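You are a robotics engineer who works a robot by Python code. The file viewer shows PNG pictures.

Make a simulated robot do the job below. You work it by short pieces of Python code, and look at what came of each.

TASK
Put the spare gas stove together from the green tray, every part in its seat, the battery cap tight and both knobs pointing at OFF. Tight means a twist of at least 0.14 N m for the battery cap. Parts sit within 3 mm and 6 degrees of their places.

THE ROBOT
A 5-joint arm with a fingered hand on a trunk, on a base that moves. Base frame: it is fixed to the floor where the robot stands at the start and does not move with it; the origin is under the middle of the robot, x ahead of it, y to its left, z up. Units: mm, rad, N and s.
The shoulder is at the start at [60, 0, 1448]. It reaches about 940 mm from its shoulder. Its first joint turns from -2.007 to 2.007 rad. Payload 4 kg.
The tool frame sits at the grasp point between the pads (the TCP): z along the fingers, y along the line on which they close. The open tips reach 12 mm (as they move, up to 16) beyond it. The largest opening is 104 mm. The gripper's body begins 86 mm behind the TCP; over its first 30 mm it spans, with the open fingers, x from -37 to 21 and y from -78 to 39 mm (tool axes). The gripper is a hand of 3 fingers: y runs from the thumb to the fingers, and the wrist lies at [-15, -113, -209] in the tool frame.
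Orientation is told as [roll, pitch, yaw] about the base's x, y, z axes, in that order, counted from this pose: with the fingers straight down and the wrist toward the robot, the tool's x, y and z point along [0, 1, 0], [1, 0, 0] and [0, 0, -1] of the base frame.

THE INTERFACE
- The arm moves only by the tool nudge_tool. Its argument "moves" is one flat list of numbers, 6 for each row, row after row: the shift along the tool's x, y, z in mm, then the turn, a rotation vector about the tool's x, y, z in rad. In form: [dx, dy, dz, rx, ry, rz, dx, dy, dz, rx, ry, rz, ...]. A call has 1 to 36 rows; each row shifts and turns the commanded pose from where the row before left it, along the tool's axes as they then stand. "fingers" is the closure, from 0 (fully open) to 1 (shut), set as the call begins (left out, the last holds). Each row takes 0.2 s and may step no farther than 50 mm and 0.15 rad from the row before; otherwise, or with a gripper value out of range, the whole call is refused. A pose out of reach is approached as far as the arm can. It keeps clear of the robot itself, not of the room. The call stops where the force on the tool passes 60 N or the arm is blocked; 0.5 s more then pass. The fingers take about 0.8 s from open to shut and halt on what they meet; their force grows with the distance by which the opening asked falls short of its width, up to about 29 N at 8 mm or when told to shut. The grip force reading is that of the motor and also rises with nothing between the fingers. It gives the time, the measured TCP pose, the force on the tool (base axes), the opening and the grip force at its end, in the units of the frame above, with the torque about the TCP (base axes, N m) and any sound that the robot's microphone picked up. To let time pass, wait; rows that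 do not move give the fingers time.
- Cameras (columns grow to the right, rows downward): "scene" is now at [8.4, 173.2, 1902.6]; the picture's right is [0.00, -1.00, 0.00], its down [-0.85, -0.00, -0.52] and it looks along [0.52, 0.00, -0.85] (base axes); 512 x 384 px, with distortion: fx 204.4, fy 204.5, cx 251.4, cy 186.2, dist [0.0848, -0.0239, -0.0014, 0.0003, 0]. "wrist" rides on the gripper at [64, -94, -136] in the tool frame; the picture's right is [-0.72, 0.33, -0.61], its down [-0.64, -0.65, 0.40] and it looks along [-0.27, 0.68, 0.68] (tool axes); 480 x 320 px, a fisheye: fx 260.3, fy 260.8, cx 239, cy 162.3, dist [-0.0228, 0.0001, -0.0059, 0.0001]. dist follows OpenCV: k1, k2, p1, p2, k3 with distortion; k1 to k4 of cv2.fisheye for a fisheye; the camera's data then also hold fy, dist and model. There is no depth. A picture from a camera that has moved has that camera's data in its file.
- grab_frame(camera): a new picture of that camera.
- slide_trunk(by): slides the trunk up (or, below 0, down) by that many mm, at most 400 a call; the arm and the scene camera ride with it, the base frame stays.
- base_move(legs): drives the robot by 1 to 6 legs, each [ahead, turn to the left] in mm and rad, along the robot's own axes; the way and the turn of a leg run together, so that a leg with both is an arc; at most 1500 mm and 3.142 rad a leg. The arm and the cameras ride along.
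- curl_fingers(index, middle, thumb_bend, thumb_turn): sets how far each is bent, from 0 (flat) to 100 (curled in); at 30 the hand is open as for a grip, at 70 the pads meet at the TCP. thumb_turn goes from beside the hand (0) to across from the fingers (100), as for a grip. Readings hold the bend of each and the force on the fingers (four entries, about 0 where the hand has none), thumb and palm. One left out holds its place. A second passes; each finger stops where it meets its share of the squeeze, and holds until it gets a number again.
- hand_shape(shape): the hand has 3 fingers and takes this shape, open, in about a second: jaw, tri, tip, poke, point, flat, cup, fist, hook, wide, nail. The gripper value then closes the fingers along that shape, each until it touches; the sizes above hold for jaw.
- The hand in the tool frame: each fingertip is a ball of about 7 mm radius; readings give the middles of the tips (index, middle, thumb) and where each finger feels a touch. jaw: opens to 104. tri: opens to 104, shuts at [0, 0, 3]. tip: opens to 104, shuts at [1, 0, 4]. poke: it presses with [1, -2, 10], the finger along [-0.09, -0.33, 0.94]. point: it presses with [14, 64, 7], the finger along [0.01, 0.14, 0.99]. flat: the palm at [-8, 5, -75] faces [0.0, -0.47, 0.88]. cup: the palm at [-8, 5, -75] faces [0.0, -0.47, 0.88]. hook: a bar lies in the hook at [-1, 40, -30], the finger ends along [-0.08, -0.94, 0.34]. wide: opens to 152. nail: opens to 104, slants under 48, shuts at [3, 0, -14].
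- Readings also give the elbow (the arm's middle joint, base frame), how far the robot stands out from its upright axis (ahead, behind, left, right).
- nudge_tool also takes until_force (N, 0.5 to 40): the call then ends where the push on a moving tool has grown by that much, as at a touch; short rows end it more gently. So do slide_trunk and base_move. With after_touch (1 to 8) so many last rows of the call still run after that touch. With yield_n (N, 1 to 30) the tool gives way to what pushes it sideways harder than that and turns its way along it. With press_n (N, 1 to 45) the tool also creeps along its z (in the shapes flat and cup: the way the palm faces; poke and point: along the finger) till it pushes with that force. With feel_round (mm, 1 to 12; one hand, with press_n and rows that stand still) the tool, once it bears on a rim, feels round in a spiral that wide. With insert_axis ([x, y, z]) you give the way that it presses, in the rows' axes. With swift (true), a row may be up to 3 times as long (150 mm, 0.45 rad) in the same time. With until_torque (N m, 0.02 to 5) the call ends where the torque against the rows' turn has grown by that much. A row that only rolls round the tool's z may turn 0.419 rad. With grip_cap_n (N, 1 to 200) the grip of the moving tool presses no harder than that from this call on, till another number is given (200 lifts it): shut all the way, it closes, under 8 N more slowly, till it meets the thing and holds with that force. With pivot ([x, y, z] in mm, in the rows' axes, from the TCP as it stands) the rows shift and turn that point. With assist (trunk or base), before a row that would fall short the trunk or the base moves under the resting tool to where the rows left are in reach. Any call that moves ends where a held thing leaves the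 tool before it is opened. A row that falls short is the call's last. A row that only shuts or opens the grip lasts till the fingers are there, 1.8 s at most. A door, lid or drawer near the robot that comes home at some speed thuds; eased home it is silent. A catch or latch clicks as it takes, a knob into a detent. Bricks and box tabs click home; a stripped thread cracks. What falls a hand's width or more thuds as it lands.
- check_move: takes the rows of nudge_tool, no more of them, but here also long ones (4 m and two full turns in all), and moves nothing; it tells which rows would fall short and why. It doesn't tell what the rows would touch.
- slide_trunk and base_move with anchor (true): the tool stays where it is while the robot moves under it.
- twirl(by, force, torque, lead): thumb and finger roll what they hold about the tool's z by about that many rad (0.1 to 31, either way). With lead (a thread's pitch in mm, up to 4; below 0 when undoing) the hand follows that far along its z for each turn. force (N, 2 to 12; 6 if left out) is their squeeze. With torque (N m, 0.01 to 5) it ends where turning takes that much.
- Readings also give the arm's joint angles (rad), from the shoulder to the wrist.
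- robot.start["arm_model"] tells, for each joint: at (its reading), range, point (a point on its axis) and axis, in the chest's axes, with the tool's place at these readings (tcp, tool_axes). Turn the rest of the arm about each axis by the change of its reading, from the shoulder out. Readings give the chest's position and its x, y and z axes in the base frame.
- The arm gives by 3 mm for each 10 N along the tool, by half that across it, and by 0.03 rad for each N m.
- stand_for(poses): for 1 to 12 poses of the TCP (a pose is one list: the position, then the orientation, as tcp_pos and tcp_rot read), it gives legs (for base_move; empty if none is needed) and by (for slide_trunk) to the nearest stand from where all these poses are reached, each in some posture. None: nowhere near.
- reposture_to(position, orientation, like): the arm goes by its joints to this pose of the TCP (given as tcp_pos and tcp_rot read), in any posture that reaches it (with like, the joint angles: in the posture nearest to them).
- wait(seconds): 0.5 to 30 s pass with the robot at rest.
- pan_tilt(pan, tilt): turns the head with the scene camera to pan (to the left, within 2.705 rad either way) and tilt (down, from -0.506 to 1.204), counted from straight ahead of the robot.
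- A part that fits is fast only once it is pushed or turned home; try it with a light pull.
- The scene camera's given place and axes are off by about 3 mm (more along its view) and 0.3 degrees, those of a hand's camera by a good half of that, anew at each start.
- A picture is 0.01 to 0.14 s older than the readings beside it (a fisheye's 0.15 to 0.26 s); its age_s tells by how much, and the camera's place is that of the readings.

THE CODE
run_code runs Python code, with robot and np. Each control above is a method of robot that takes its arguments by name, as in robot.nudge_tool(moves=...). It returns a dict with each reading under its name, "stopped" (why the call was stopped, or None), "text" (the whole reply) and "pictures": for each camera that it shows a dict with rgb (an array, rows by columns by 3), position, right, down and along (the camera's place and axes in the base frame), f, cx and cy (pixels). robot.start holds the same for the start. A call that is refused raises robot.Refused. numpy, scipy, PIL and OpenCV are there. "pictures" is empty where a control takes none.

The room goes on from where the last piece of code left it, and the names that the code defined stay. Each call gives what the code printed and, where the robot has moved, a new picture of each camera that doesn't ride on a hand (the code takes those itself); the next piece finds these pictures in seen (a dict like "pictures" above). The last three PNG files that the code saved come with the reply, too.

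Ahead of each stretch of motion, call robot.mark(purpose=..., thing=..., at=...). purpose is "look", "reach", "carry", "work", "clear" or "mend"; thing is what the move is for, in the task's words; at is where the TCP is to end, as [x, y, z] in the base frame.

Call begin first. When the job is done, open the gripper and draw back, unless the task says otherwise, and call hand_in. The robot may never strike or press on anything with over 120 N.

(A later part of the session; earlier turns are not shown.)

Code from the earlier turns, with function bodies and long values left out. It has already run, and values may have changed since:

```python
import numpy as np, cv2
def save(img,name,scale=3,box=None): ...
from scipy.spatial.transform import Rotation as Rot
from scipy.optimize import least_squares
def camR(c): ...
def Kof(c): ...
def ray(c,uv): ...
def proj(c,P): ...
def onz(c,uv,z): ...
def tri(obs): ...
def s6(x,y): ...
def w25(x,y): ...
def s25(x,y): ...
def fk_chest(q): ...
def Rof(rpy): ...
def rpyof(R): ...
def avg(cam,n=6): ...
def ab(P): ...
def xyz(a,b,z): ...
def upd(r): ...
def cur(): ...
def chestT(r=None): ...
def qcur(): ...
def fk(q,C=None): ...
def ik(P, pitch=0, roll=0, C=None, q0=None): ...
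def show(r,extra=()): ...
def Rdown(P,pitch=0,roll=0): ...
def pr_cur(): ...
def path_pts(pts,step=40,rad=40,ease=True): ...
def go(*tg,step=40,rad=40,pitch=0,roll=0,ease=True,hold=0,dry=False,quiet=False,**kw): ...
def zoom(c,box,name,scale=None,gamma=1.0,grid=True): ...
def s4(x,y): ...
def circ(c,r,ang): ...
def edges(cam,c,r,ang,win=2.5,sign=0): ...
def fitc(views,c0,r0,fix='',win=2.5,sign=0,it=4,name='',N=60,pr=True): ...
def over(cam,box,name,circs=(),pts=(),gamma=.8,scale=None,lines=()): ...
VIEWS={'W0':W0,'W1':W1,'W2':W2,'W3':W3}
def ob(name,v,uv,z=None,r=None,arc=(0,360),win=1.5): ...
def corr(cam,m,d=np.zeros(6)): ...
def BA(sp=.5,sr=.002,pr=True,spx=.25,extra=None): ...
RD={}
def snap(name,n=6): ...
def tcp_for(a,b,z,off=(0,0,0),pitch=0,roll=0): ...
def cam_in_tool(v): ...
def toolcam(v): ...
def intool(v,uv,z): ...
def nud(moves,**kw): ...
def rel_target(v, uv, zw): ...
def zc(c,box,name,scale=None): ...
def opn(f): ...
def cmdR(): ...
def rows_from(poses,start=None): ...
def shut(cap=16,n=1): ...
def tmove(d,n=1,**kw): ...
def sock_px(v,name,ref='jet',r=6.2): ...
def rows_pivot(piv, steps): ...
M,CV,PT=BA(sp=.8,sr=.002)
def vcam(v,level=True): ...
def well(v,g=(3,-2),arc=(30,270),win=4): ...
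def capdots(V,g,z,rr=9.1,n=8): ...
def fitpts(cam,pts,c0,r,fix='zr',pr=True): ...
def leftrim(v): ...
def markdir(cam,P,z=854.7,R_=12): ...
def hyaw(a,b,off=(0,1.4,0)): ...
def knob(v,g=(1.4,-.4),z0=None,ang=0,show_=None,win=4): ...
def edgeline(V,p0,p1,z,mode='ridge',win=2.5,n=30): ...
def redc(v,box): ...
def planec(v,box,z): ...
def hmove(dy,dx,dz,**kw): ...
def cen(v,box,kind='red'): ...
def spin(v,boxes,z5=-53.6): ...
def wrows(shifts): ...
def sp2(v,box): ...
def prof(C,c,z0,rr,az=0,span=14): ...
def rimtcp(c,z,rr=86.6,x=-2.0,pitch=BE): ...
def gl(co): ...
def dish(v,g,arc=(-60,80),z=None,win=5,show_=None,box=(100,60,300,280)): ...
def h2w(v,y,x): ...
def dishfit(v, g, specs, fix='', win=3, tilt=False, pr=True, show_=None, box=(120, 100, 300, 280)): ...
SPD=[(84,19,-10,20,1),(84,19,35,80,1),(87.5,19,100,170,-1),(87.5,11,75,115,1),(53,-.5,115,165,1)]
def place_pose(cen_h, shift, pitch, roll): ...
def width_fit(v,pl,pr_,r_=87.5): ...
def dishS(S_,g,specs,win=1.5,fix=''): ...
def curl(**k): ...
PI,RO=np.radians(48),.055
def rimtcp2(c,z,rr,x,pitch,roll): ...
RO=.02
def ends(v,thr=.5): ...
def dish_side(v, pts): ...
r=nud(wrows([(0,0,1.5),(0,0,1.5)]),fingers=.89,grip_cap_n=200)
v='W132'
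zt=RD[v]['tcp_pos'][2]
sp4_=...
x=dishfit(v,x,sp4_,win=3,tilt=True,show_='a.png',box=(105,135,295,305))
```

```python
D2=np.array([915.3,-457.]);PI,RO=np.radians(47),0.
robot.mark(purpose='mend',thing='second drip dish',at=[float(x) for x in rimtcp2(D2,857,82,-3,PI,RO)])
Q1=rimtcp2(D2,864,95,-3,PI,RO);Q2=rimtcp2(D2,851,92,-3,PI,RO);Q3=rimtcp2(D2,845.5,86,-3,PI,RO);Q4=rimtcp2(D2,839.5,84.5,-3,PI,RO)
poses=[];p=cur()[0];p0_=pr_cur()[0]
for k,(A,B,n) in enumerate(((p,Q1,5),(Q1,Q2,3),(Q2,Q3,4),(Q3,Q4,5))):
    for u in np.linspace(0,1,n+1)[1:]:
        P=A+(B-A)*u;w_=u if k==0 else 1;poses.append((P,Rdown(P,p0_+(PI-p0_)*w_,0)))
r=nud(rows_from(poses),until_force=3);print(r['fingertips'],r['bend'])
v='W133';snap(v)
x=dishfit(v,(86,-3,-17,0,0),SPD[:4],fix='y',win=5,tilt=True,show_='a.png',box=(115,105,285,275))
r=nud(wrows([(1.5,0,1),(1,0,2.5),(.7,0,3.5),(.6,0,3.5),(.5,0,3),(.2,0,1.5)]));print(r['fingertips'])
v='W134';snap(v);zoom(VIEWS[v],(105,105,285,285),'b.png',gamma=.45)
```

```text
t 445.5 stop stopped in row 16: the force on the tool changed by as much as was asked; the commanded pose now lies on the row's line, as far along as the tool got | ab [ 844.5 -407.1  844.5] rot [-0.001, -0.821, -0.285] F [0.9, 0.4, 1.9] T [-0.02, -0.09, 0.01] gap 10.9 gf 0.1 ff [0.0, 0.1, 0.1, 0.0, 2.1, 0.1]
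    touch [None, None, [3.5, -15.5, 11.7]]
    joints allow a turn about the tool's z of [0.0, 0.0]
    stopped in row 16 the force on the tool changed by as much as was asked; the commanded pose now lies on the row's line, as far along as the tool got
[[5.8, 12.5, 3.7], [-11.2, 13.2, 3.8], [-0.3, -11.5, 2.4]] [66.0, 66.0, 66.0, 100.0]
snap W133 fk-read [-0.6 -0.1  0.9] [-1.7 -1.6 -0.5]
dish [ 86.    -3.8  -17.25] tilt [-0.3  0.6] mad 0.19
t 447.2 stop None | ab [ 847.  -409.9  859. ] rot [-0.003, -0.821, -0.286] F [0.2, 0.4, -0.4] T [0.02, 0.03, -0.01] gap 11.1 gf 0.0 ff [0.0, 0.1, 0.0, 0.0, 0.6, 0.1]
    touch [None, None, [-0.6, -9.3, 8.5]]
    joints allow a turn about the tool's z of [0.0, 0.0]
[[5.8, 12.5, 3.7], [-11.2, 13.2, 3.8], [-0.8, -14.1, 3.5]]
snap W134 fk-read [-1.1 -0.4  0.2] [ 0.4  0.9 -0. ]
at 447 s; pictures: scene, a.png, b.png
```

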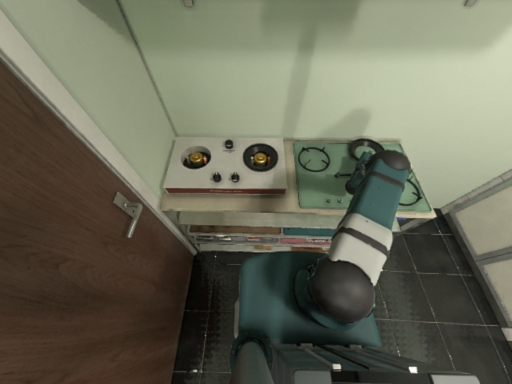

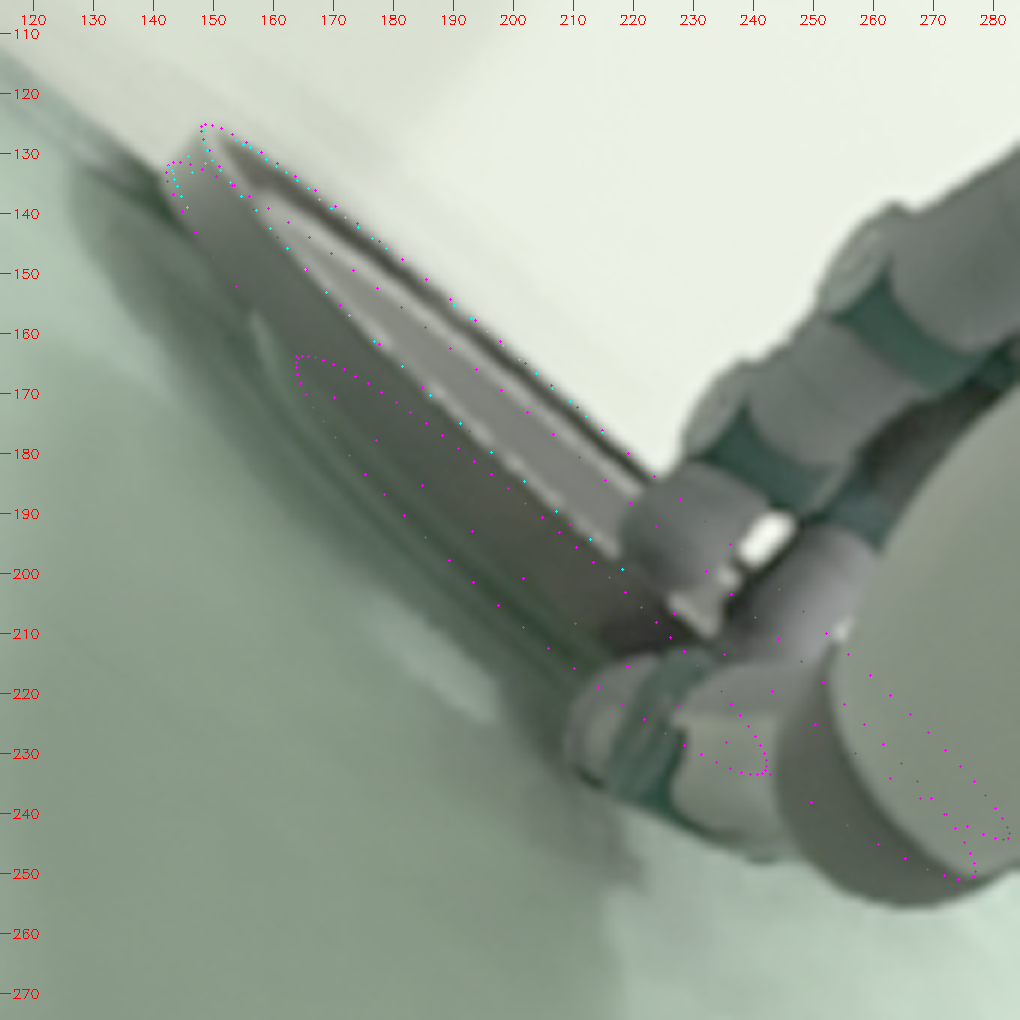

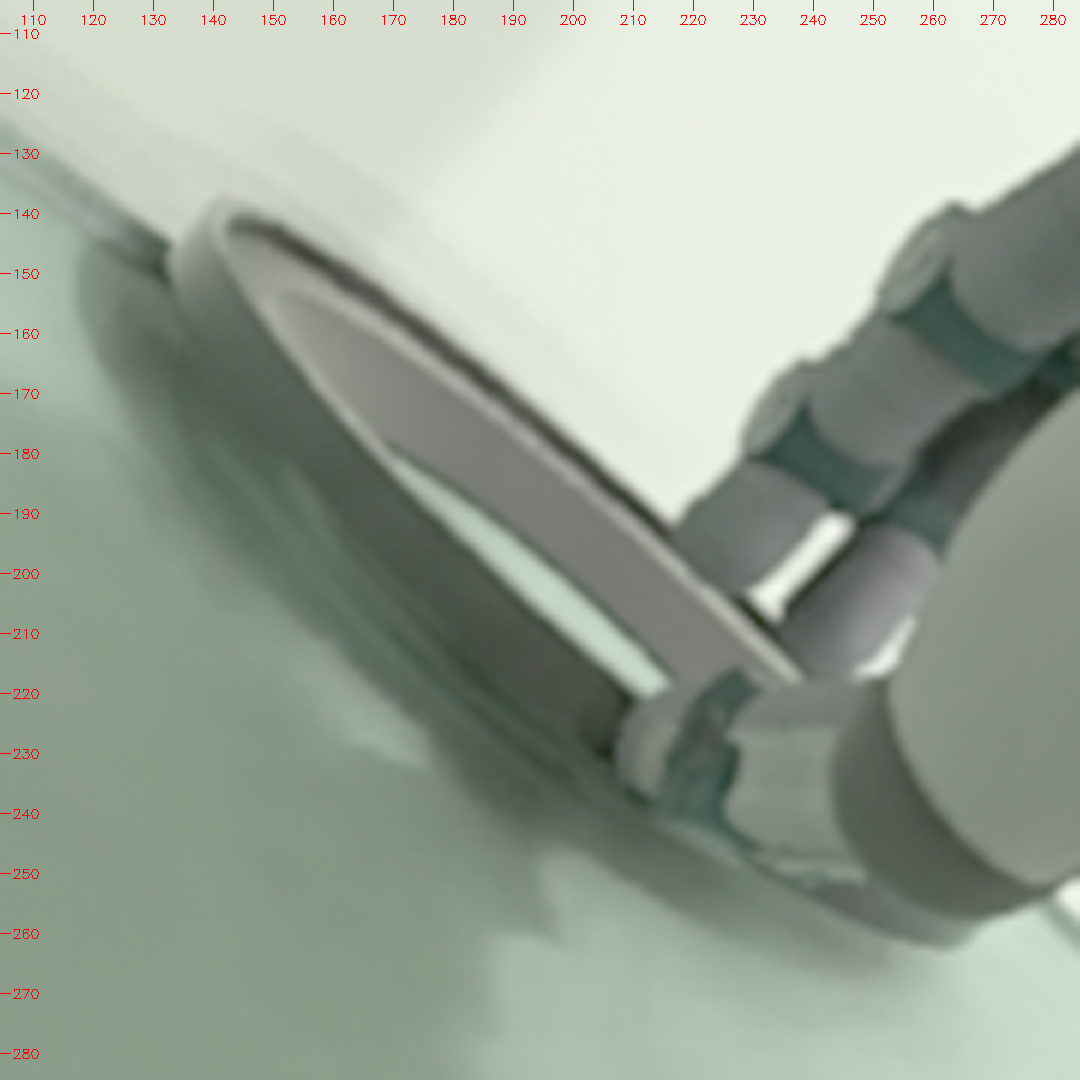

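```python
x=dishfit('W134',(89,-4,-32,0,0),[(51.5,0,-50,20,-1),(84,19,0,80,1),(84,19,145,172,-1),(87.5,11,80,110,1)],fix='y',win=5,tilt=True)
PI=np.radians(49)
p=cur()[0];p0_=pr_cur()[0]
W_=[(-1,0,0),(-1,0,0),(0,0,-1),(2,0,-2.2),(4,0,-3.2),(5.5,0,-4.2),(6,0,-5.2),(6.2,0,-6.2),(6.3,0,-7.2),(6.4,0,-8.2)]
poses=[(hmove(*w_),Rdown(hmove(*w_),p0_+(PI-p0_)*min(1,(k+1)/4),0)) for k,w_ in enumerate(W_)]
r=nud(rows_from(poses),until_force=2.8,fingers=.67);print(r['fingertips'],r['bend'])
v='W135';snap(v);zoom(VIEWS[v],(105,105,285,285),'b.png',gamma=.45)
```

```text
dish [ 89.    -6.65 -32.8 ] tilt [-0.1  1.4] mad 0.2
t 450.1 stop stopped in row 10: the force on the tool changed by as much as was asked; the commanded pose now lies on the row's line, as far along as the tool got | ab [ 852.2 -413.1  852.7] rot [-0.006, -0.853, -0.282] F [0.4, -0.1, 3.2] T [0.03, 0.03, 0.01] gap 34.1 gf 0.1 ff [0.0, 0.0, 0.0, 0.0, 2.9, 0.1]
    touch [None, None, [4.5, -27.9, 11.4]]
    joints allow a turn about the tool's z of [0.0, 0.0]
    stopped in row 10 the force on the tool changed by as much as was asked; the commanded pose now lies on the row's line, as far along as the tool got
[[5.6, 24.6, 3.9], [-11.0, 24.4, 4.2], [0.1, -23.9, 3.6]] [57.0, 57.0, 57.0, 100.0]
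snap W135 fk-read [-0.8 -0.7  0.8] [ 0.7 -1.4 -1.6]
at 450 s; pictures: scene, b.png
```

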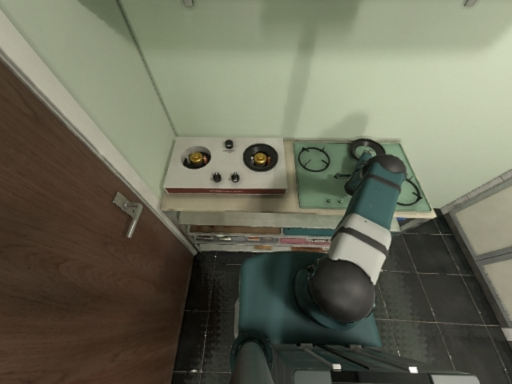

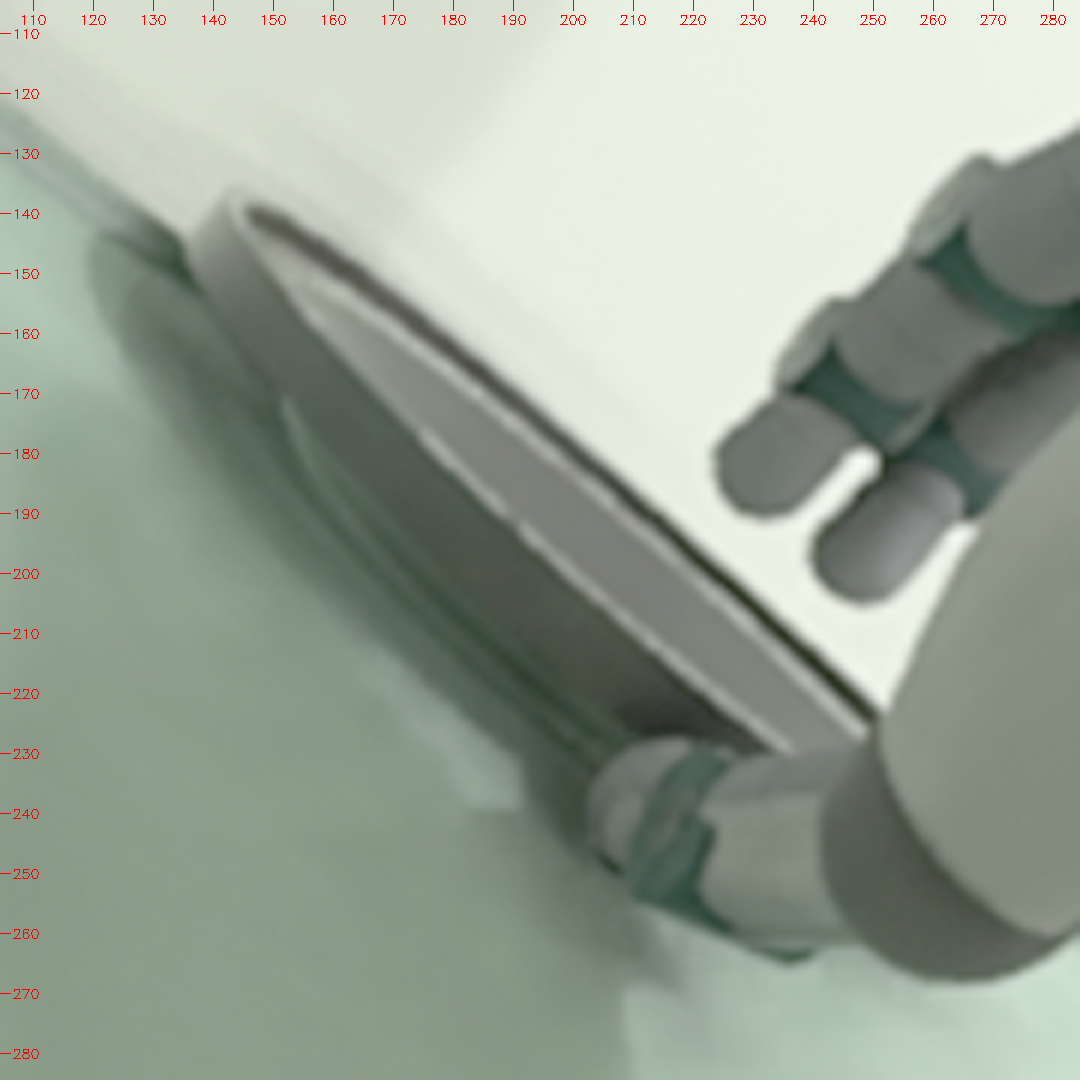

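```python
r=nud(wrows([(1.3,0,.1),(1.3,0,.1)]));print(r['fingertips'])
r=nud([0]*6,fingers=.79);print(r['fingertips'],r['bend'])
v='W136';snap(v);zoom(VIEWS[v],(105,105,285,285),'b.png',gamma=.45)
x=dishfit(v,(84,-6,-24,0,.02),[(84,19,0,80,1),(84,19,135,172,-1),(87.5,11,80,110,1)],fix='y',win=5,tilt=True)
```

```text
t 450.9 stop None | ab [ 855.6 -414.7  853.4] rot [-0.006, -0.853, -0.283] F [-1.1, 1.2, 3.6] T [0.06, 0.07, -0.01] gap 35.1 gf 0.1 ff [0.0, 0.0, 0.0, 0.0, 4.5, 0.0]
    touch [None, None, [3.2, -26.8, 10.7]]
    joints allow a turn about the tool's z of [0.0, 0.0]
[[5.6, 24.6, 3.9], [-11.0, 24.4, 4.2], [-0.1, -25.9, 2.9]]
t 452.2 stop None | ab [ 855.7 -415.6  850.9] rot [-0.007, -0.854, -0.284] F [-0.8, 0.1, -0.4] T [-0.01, -0.02, 0.02] gap 16.4 gf 2.0 ff [1.1, 0.0, 0.0, 0.1, 1.6, 0.0]
    mean force [-0.73, 0.08, 1.16]
    touch [[6.1, 6.5, -0.9], None, [0.1, -3.5, 2.8]]
    joints allow a turn about the tool's z of [0.0, 0.0]
[[5.8, 10.7, 2.3], [-11.3, 11.6, 1.7], [0.4, -9.6, -0.1]] [69.0, 68.0, 65.0, 100.0]
snap W136 fk-read [ 0.  -1.   1.2] [1.9 0.6 1. ]
dish [ 84.    -3.91 -23.53] tilt [2.8 5.1] mad 0.44
at 452 s; pictures: scene, b.png
```

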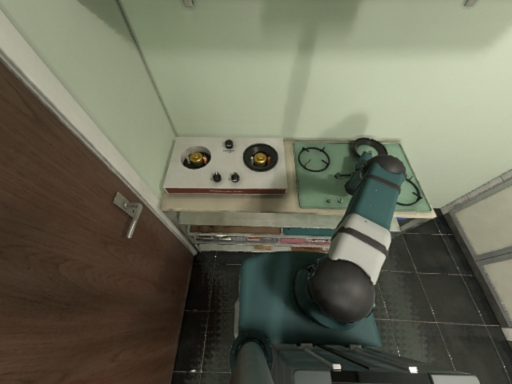

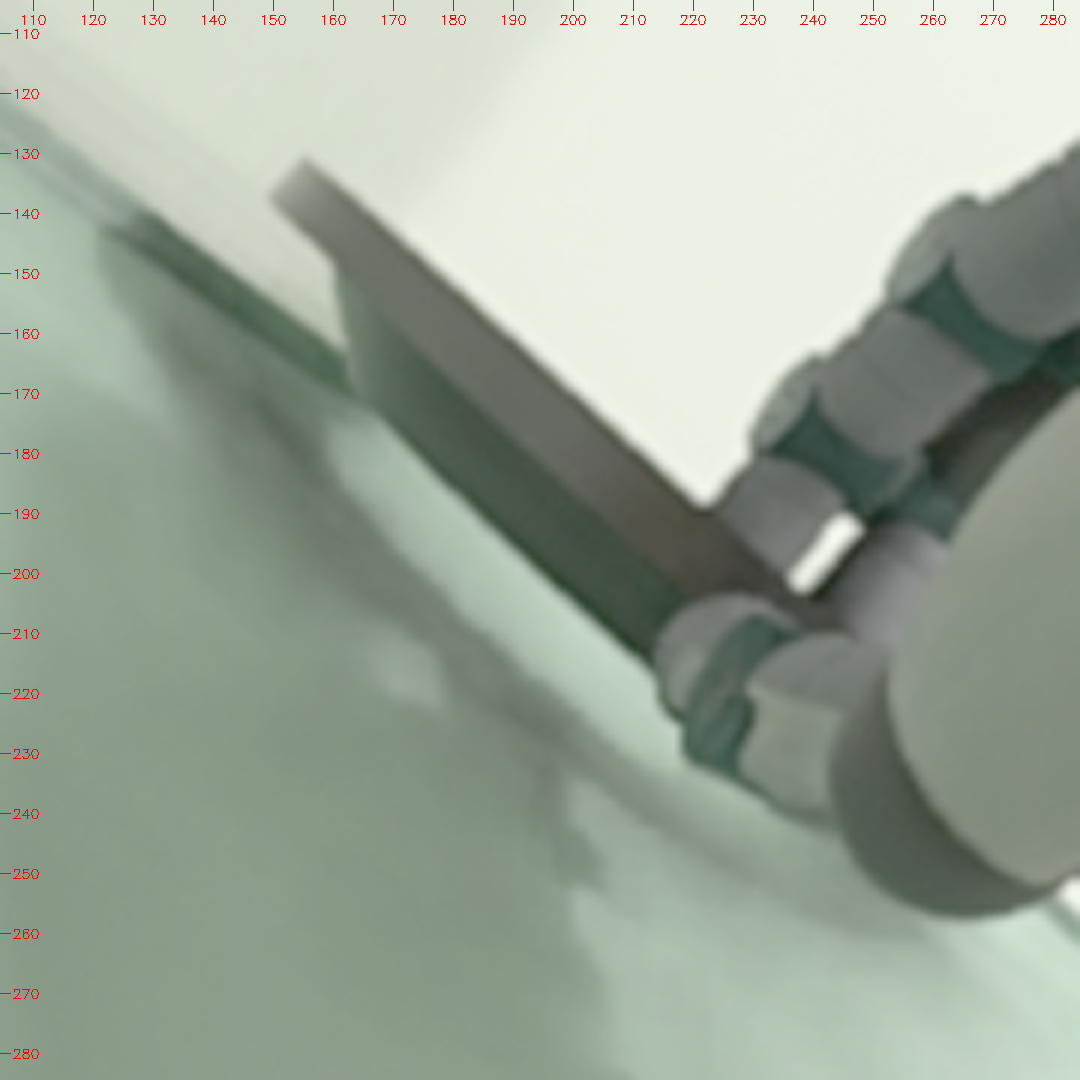

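```python
r=shut(200,3);print(r['bend'])
def normals(r):
    b=np.degrees(pr_cur()[0])
    for nm,t,c in zip(('index','middle','thumb'),r['touch'],r['fingertips']):
        if t: 
            d=np.array(t)-c;s=1 if nm=='thumb' else -1
            print('   ',nm,'offset',d.round(1),'normal',round(b-np.degrees(np.arctan2(s*d[2],s*d[1]))),'dist',np.hypot(d[1],d[2]).round(1))
normals(r)
v='W137';snap(v);zoom(VIEWS[v],(105,95,285,275),'b.png',gamma=.45)
```

```text
t 452.9 stop stopped in row 1: the held thing left the tool; the commanded pose is now the measured one | ab [ 855.9 -415.1  851.1] rot [-0.007, -0.854, -0.283] F [-0.5, -0.4, -0.4] T [0.0, 0.0, 0.01] gap 14.0 gf 5.1 ff [0.0, 0.0, 0.0, 0.0, 0.7, 0.1]
    mean force [-0.56, 0.2, 0.0]
    touch [None, None, [-1.0, -7.2, 7.0]]
    joints allow a turn about the tool's z of [0.0, 0.0]
    stopped in row 1 the held thing left the tool; the commanded pose is now the measured one
   tips [[6.2, 10.3, 2.8], [-10.6, 12.5, 3.2], [1.1, -11.1, 1.9]]
[69.0, 67.0, 65.0, 100.0]
    thumb offset [-2.1  3.9  5.1] normal -4 dist 6.4
snap W137 fk-read [-0.  -1.3  1.3] [-0.3  0.1  0.2]
at 454 s; pictures: scene, b.png
```

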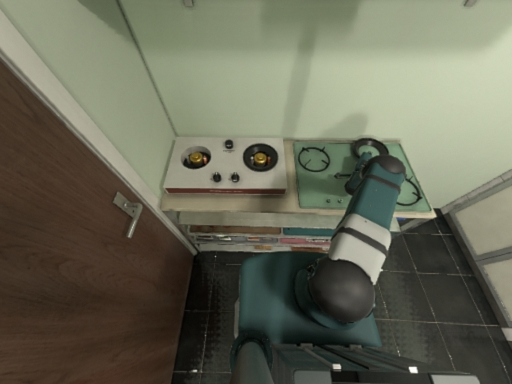

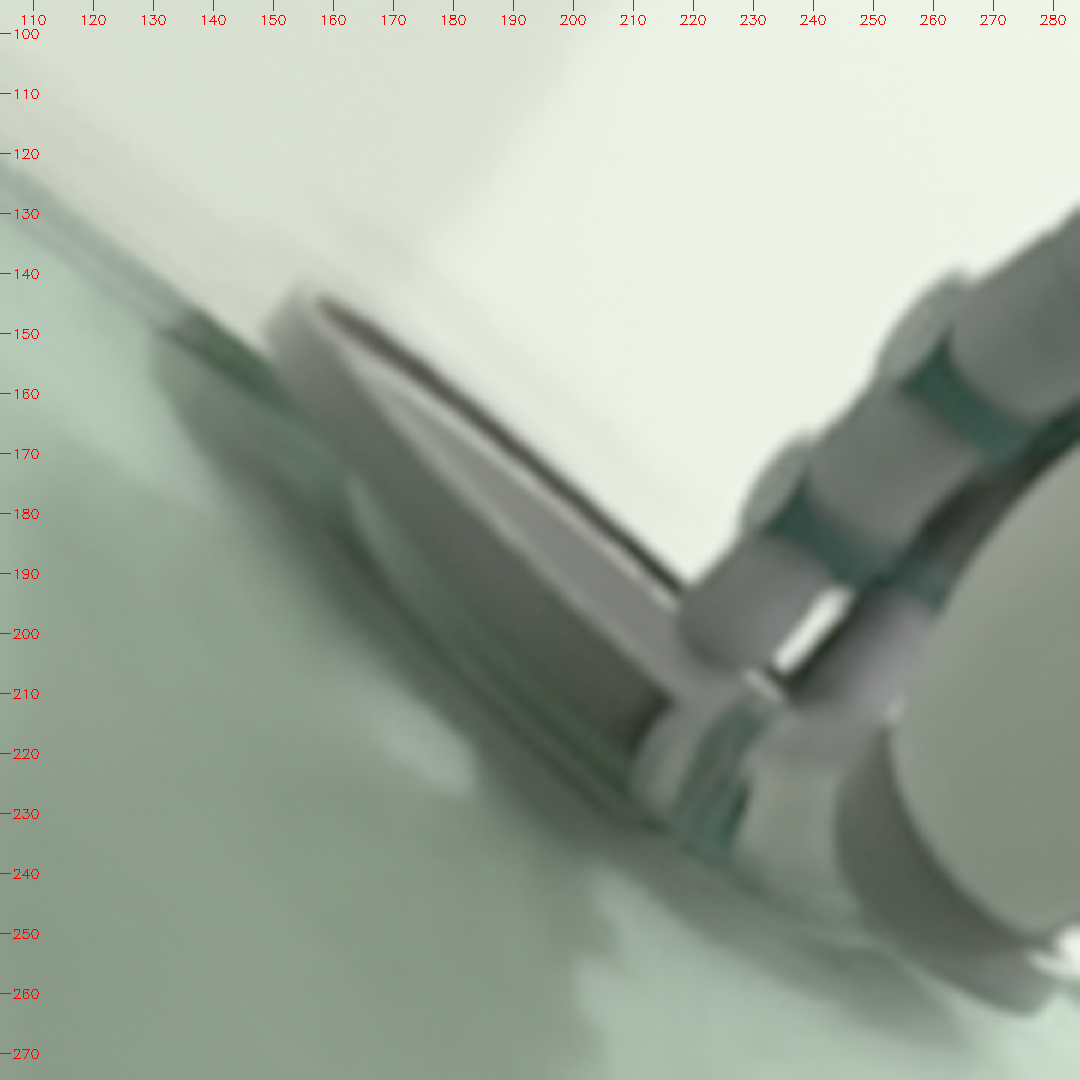

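```python
v='W137';V=vcam(v);zt=RD[v]['tcp_pos'][2]
sp5_=[(84,19,0,80,1),(84,19,130,168,-1),(87.5,11,80,110,1),(87.5,11,215,250,1)]
x=dishfit(v,(86,-18,-25,0.02,.03),sp5_,win=6,tilt=True)
x=dishfit(v,x,sp5_,win=3,tilt=True,show_='a.png',box=(125,115,305,285));print(h2w(v,x[0],x[1]))
x=dishfit(v,(85.5,x[1],x[2],x[3],x[4]),sp5_,fix='y',win=3,tilt=True);print(h2w(v,x[0],x[1]))
S12=avg('scene',8);zoom(S12,(335,125,400,185),'b.png',gamma=.6)
xs=dishS(S12,(922,-462,827,.04,0),[(87.5,19,-50,100,1),(51.5,0,-20,100,-1)],win=2,fix='z')
```

```text
dish [ 91.44 -18.26 -24.64] tilt [0.3 1.3] mad 0.17
dish [ 91.68 -18.21 -24.72] tilt [0.3 1.3] mad 0.12
[ 923.274 -479.853]
dish [ 85.5  -15.73 -23.76] tilt [0.1 0.8] mad 0.12
[ 919.41  -474.427]
[ 913.2 -462.5  827. ] [ 0.8 -7.4] 0.26
at 454 s; pictures: a.png, b.png
```

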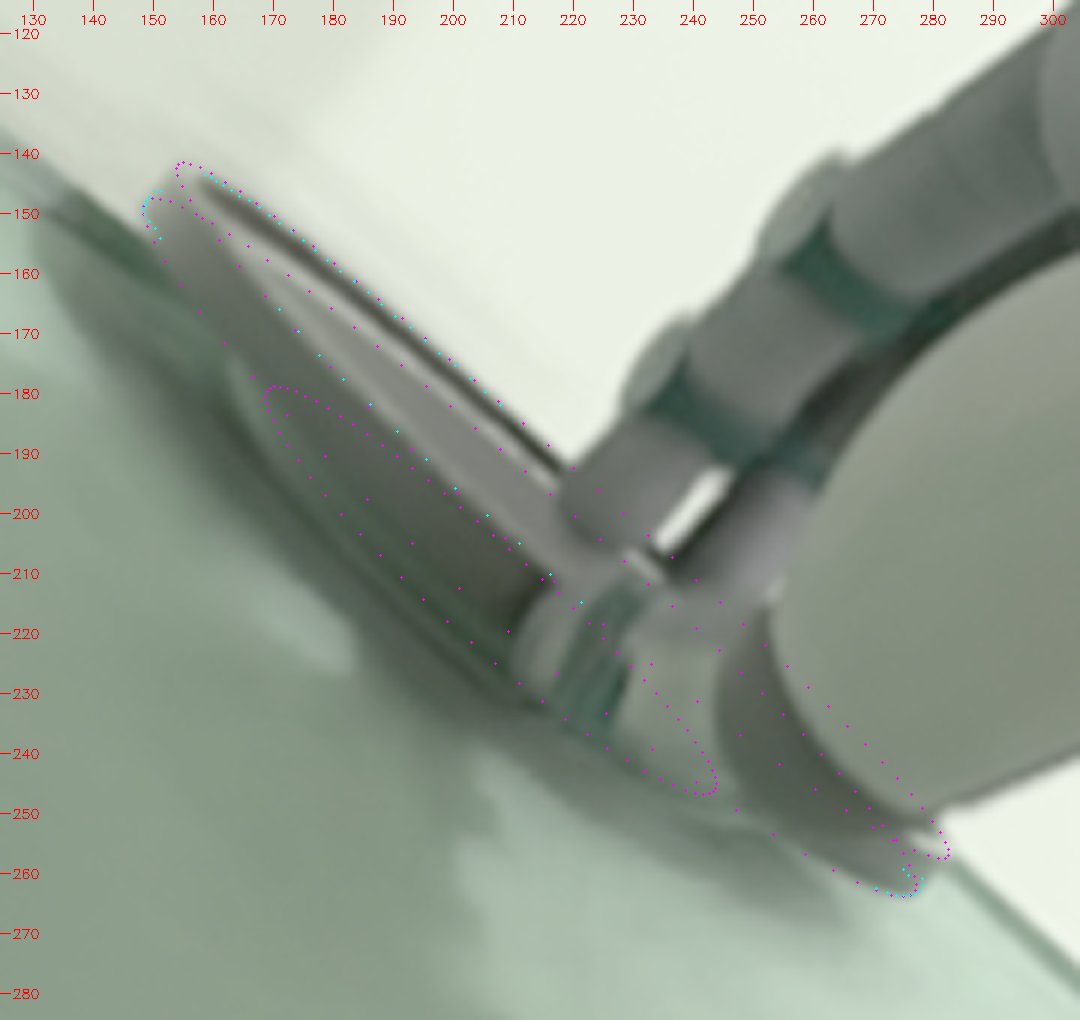

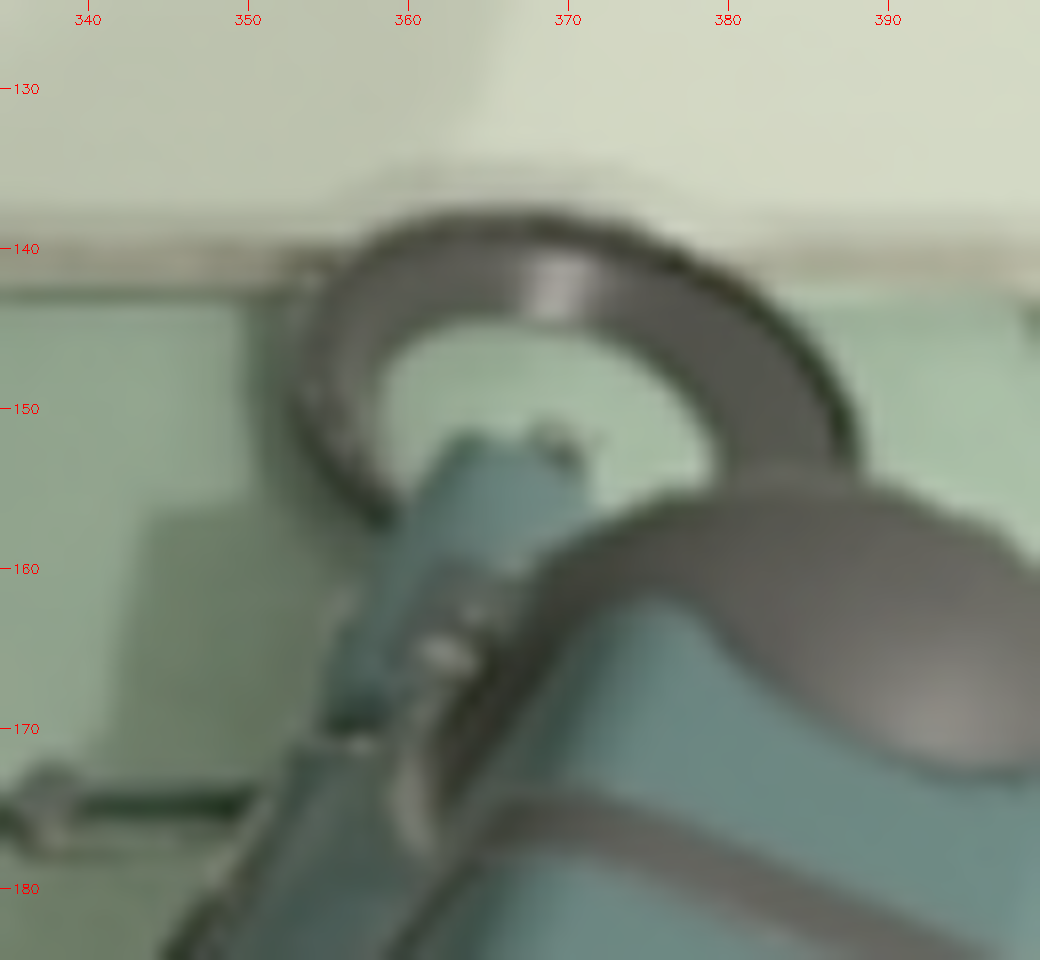

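```python
PI=np.radians(49)
W_=[(-1.5,-1,3),(-2,-5,6),(-1,-11,6),(1,-16,4),(3,-18,2.5),(4.5,-18,1.3),(5,-18,.3),(5.2,-18,-.7),(5.3,-18,-1.7),(5.4,-18,-2.7)]
poses=[(hmove(*w_),Rdown(hmove(*w_),PI,0)) for w_ in W_]
r=nud(rows_from(poses[:2]))
poses=poses[2:]
r=nud(rows_from(poses),until_force=2.8,fingers=.67);print(r['fingertips'],r['bend'])
v='W138';snap(v)
x=dishfit(v,(81,2,-27,0,.02),[(84,19,0,80,1),(84,19,135,172,-1),(87.5,11,80,110,1)],fix='y',win=6,tilt=True,show_='b.png',box=(105,105,285,285))
```

```text
t 455.3 stop None | ab [ 850.3 -419.6  858.8] rot [-0.001, -0.858, -0.298] F [-0.3, 0.1, -0.8] T [0.01, -0.01, 0.0] gap 0.0 gf 4.7 ff [0.0, 0.1, 0.1, 0.0, 0.1, 0.1]
    joints allow a turn about the tool's z of [0.0, 0.0]
t 457.6 stop stopped in row 7: the force on the tool changed by as much as was asked; the commanded pose now lies on the row's line, as far along as the tool got | ab [ 850.9 -433.   853.2] rot [0.002, -0.86, -0.31] F [1.5, -0.7, 3.4] T [-0.01, -0.01, -0.03] gap 32.4 gf 0.0 ff [0.0, 0.0, 0.1, 0.1, 2.9, 0.0]
    touch [None, None, [4.5, -26.6, 11.8]]
    joints allow a turn about the tool's z of [0.0, 0.0]
    stopped in row 7 the force on the tool changed by as much as was asked; the commanded pose now lies on the row's line, as far along as the tool got
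[[5.5, 24.1, 4.3], [-10.9, 24.6, 3.8], [0.0, -23.6, 2.9]] [57.0, 57.0, 58.0, 100.0]
snap W138 fk-read [ 0.2  0.8 -0.8] [-1.2  0.2 -0.9]
dish [ 81.    -4.71 -25.59] tilt [0.1 0.8] mad 0.12
at 458 s; pictures: scene, b.png
```

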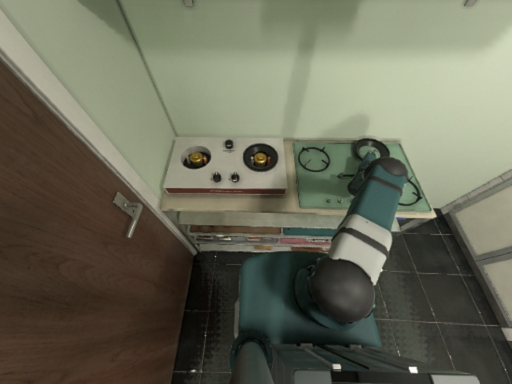

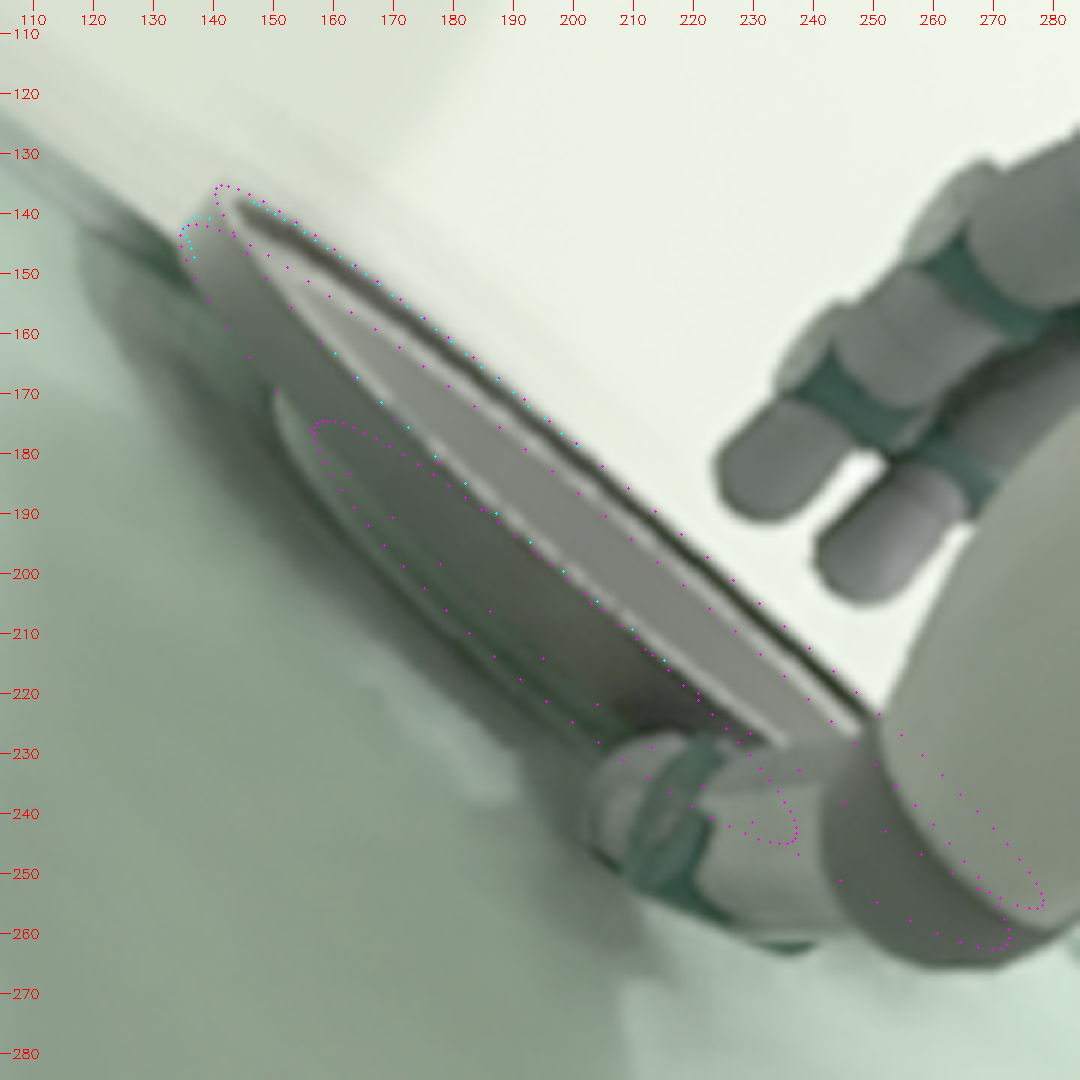

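```python
r=nud(wrows([(1.4,-2,.2),(1.4,-2,.1)]));print(r['fingertips'])
r=shut(200,3);print(r['bend']);normals(r)
v='W139';snap(v);zoom(VIEWS[v],(105,95,295,285),'b.png',gamma=.45)
```

```text
t 458.6 stop None | ab [ 851.  -436.4  854.7] rot [-0.004, -0.855, -0.311] F [-0.1, 0.9, 3.3] T [0.05, -0.02, -0.01] gap 34.8 gf 0.1 ff [0.0, 0.0, 0.0, 0.1, 2.9, 0.1]
    touch [None, None, [4.3, -29.0, 12.0]]
    joints allow a turn about the tool's z of [0.0, 0.0]
[[5.5, 24.1, 4.3], [-10.9, 24.6, 3.8], [1.6, -24.8, 3.7]]
t 460.9 stop None | ab [ 850.9 -438.1  854. ] rot [0.001, -0.858, -0.312] F [-1.3, -0.2, 1.5] T [0.0, -0.01, 0.0] gap 0.3 gf 4.7 ff [1.8, 0.6, 0.1, 0.0, 1.6, 0.0]
    mean force [-0.5, 0.28, 0.52]
    touch [[5.5, -5.4, 5.0], [-11.3, -6.4, 8.7], [1.0, -6.4, 4.5]]
    joints allow a turn about the tool's z of [0.0, 0.0]
   tips [[5.6, -3.4, 2.3], [-11.4, -1.2, 3.3], [-0.3, -11.5, 1.7]]
[72.0, 72.0, 65.0, 100.0]
    index offset [-0.1 -2.   2.7] normal 103 dist 3.4
    middle offset [ 0.1 -5.2  5.4] normal 95 dist 7.5
    thumb offset [1.3 5.1 2.8] normal 20 dist 5.8
snap W139 fk-read [ 0.2  1.4 -0.7] [-0.3  1.  -3.1]
at 461 s; pictures: scene, b.png
```

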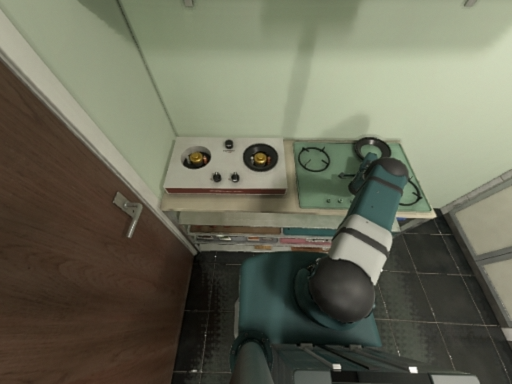

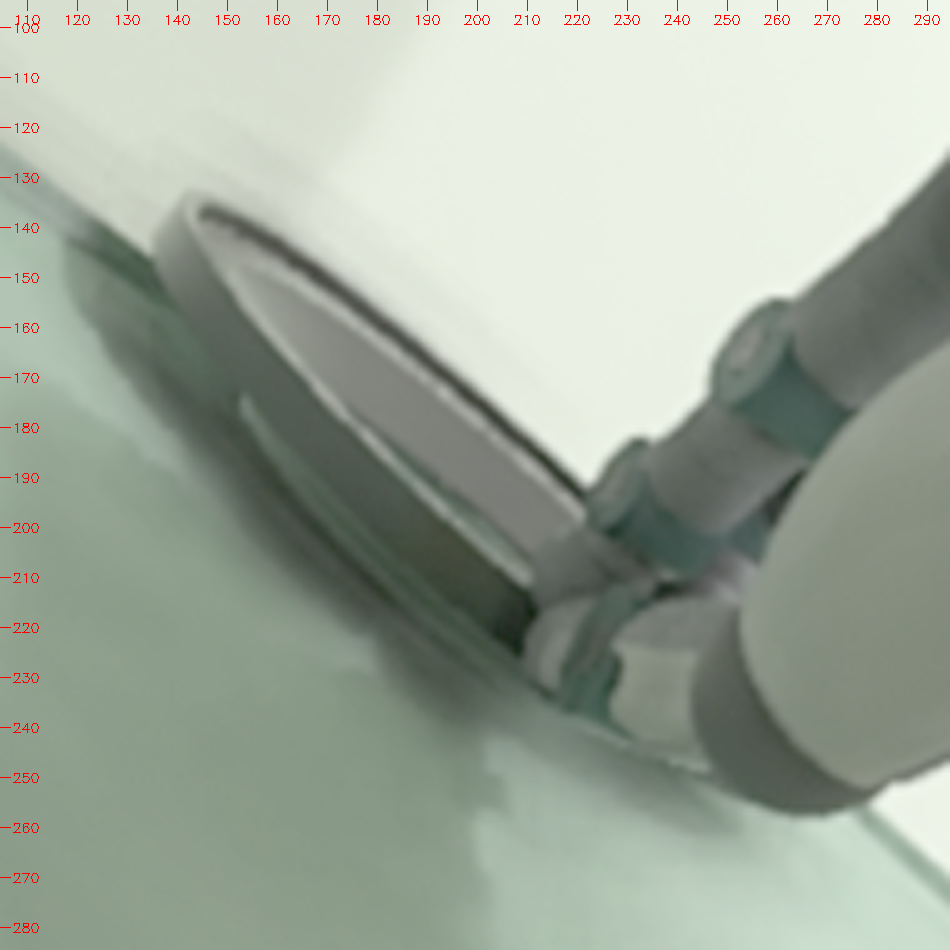

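```python
zoom(VIEWS['W89'],(190,270,350,320),'a.png',gamma=.7)
zoom(VIEWS['W57'],(0,200,170,320),'b.png',gamma=.7)
C=CV['W89']
for q in ((219.5,298),(268.5,301.5),(305,301.5),(332,300.5)):
    print([ab(onz(C,np.array([q]),z))[0].round(1) for z in (833,838)])
```

```text
[array([ 624. , -214.6,  833. ]), array([ 623.8, -211.3,  838. ])]
[array([ 622.9, -267.4,  833. ]), array([ 622.7, -262.6,  838. ])]
[array([ 622.2, -320.4,  833. ]), array([ 622., -314.,  838.])]
[array([ 621.2, -373. ,  833. ]), array([ 621.1, -365.1,  838. ])]
at 461 s; pictures: a.png, b.png
```

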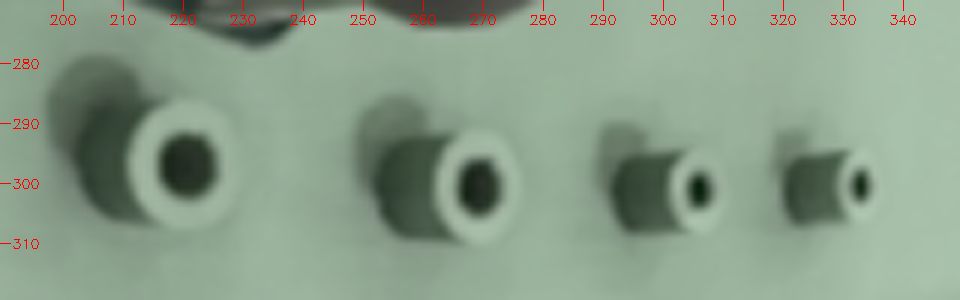

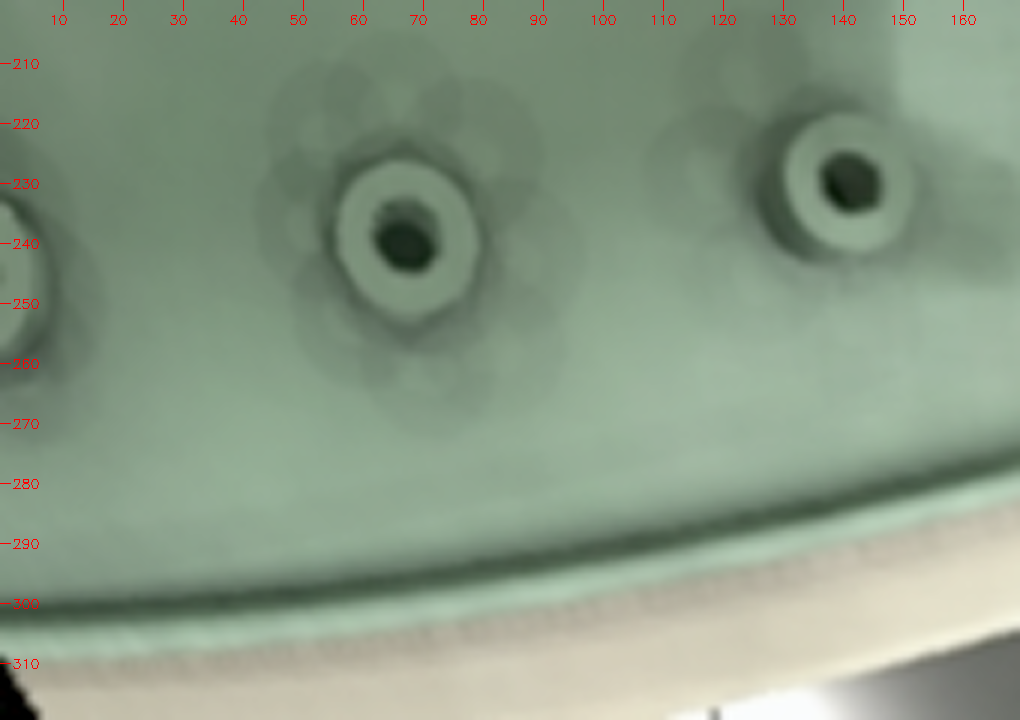

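```python
for q89,q57 in (((306,301),(67.3,239)),((333,300.3),(141.5,230))):
    P=tri([(CV['W89'],q89),(CV['W57'],q57)]) if True else None
    print(P if not isinstance(P,np.ndarray) else ab(P))
```

```text
(array([ 686.684, -130.36 ,  835.463]), [array([-0.1,  0.5]), array([-0.1, -1. ])])
(array([ 699.891, -180.238,  835.955]), [array([-0.1,  0.5]), array([-0.1, -1. ])])
at 461 s; pictures: none, as the robot has not moved
```

```python
for c_ in ((677,-239),(676,-292),(675.3,-344.6)):
    Q=rimtcp2(np.array(c_),858,86,-3,np.radians(47),0);q,T_,e=ik(Q,np.radians(47));print(c_,ab(Q).round(0),q.round(2),round(e,1),'wrist',ab(T_[:3,3]+T_[:3,:3]@np.array([-15,-113,-209.])).round(0))
    p,R=cur();pts=[p+(Q-p)*u for u in np.linspace(0,1,13)[1:]]
    print('   ',robot.check_move(moves=rows_from([(P,Rdown(P,np.radians(47))) for P in pts]))['text'].split('\n')[0][:250])
x=dishfit('W139',(86,-5,-23,0.03,.03),[(84,19,0,80,1),(84,19,135,168,-1),(87.5,11,80,110,1)],fix='y',win=6,tilt=True)
```

```text
(677, -239) [ 601. -198.  858.] [ 0.47  1.45  2.25 -2.02  0.  ] 0.0 wrist [ 389. -108.  918.]
    every row is in reach
(676, -292) [ 605. -244.  858.] [ 0.56  1.41  2.21 -1.94  0.  ] 0.0 wrist [ 401. -135.  918.]
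    every row is in reach
(675.3, -344.6) [ 608. -291.  858.] [ 0.64  1.39  2.15 -1.86  0.  ] 0.0 wrist [ 414. -166.  918.]
    every row is in reach
dish [ 86.    -3.53 -24.26] tilt [2.5 1. ] mad 0.08
at 461 s; pictures: scene
```

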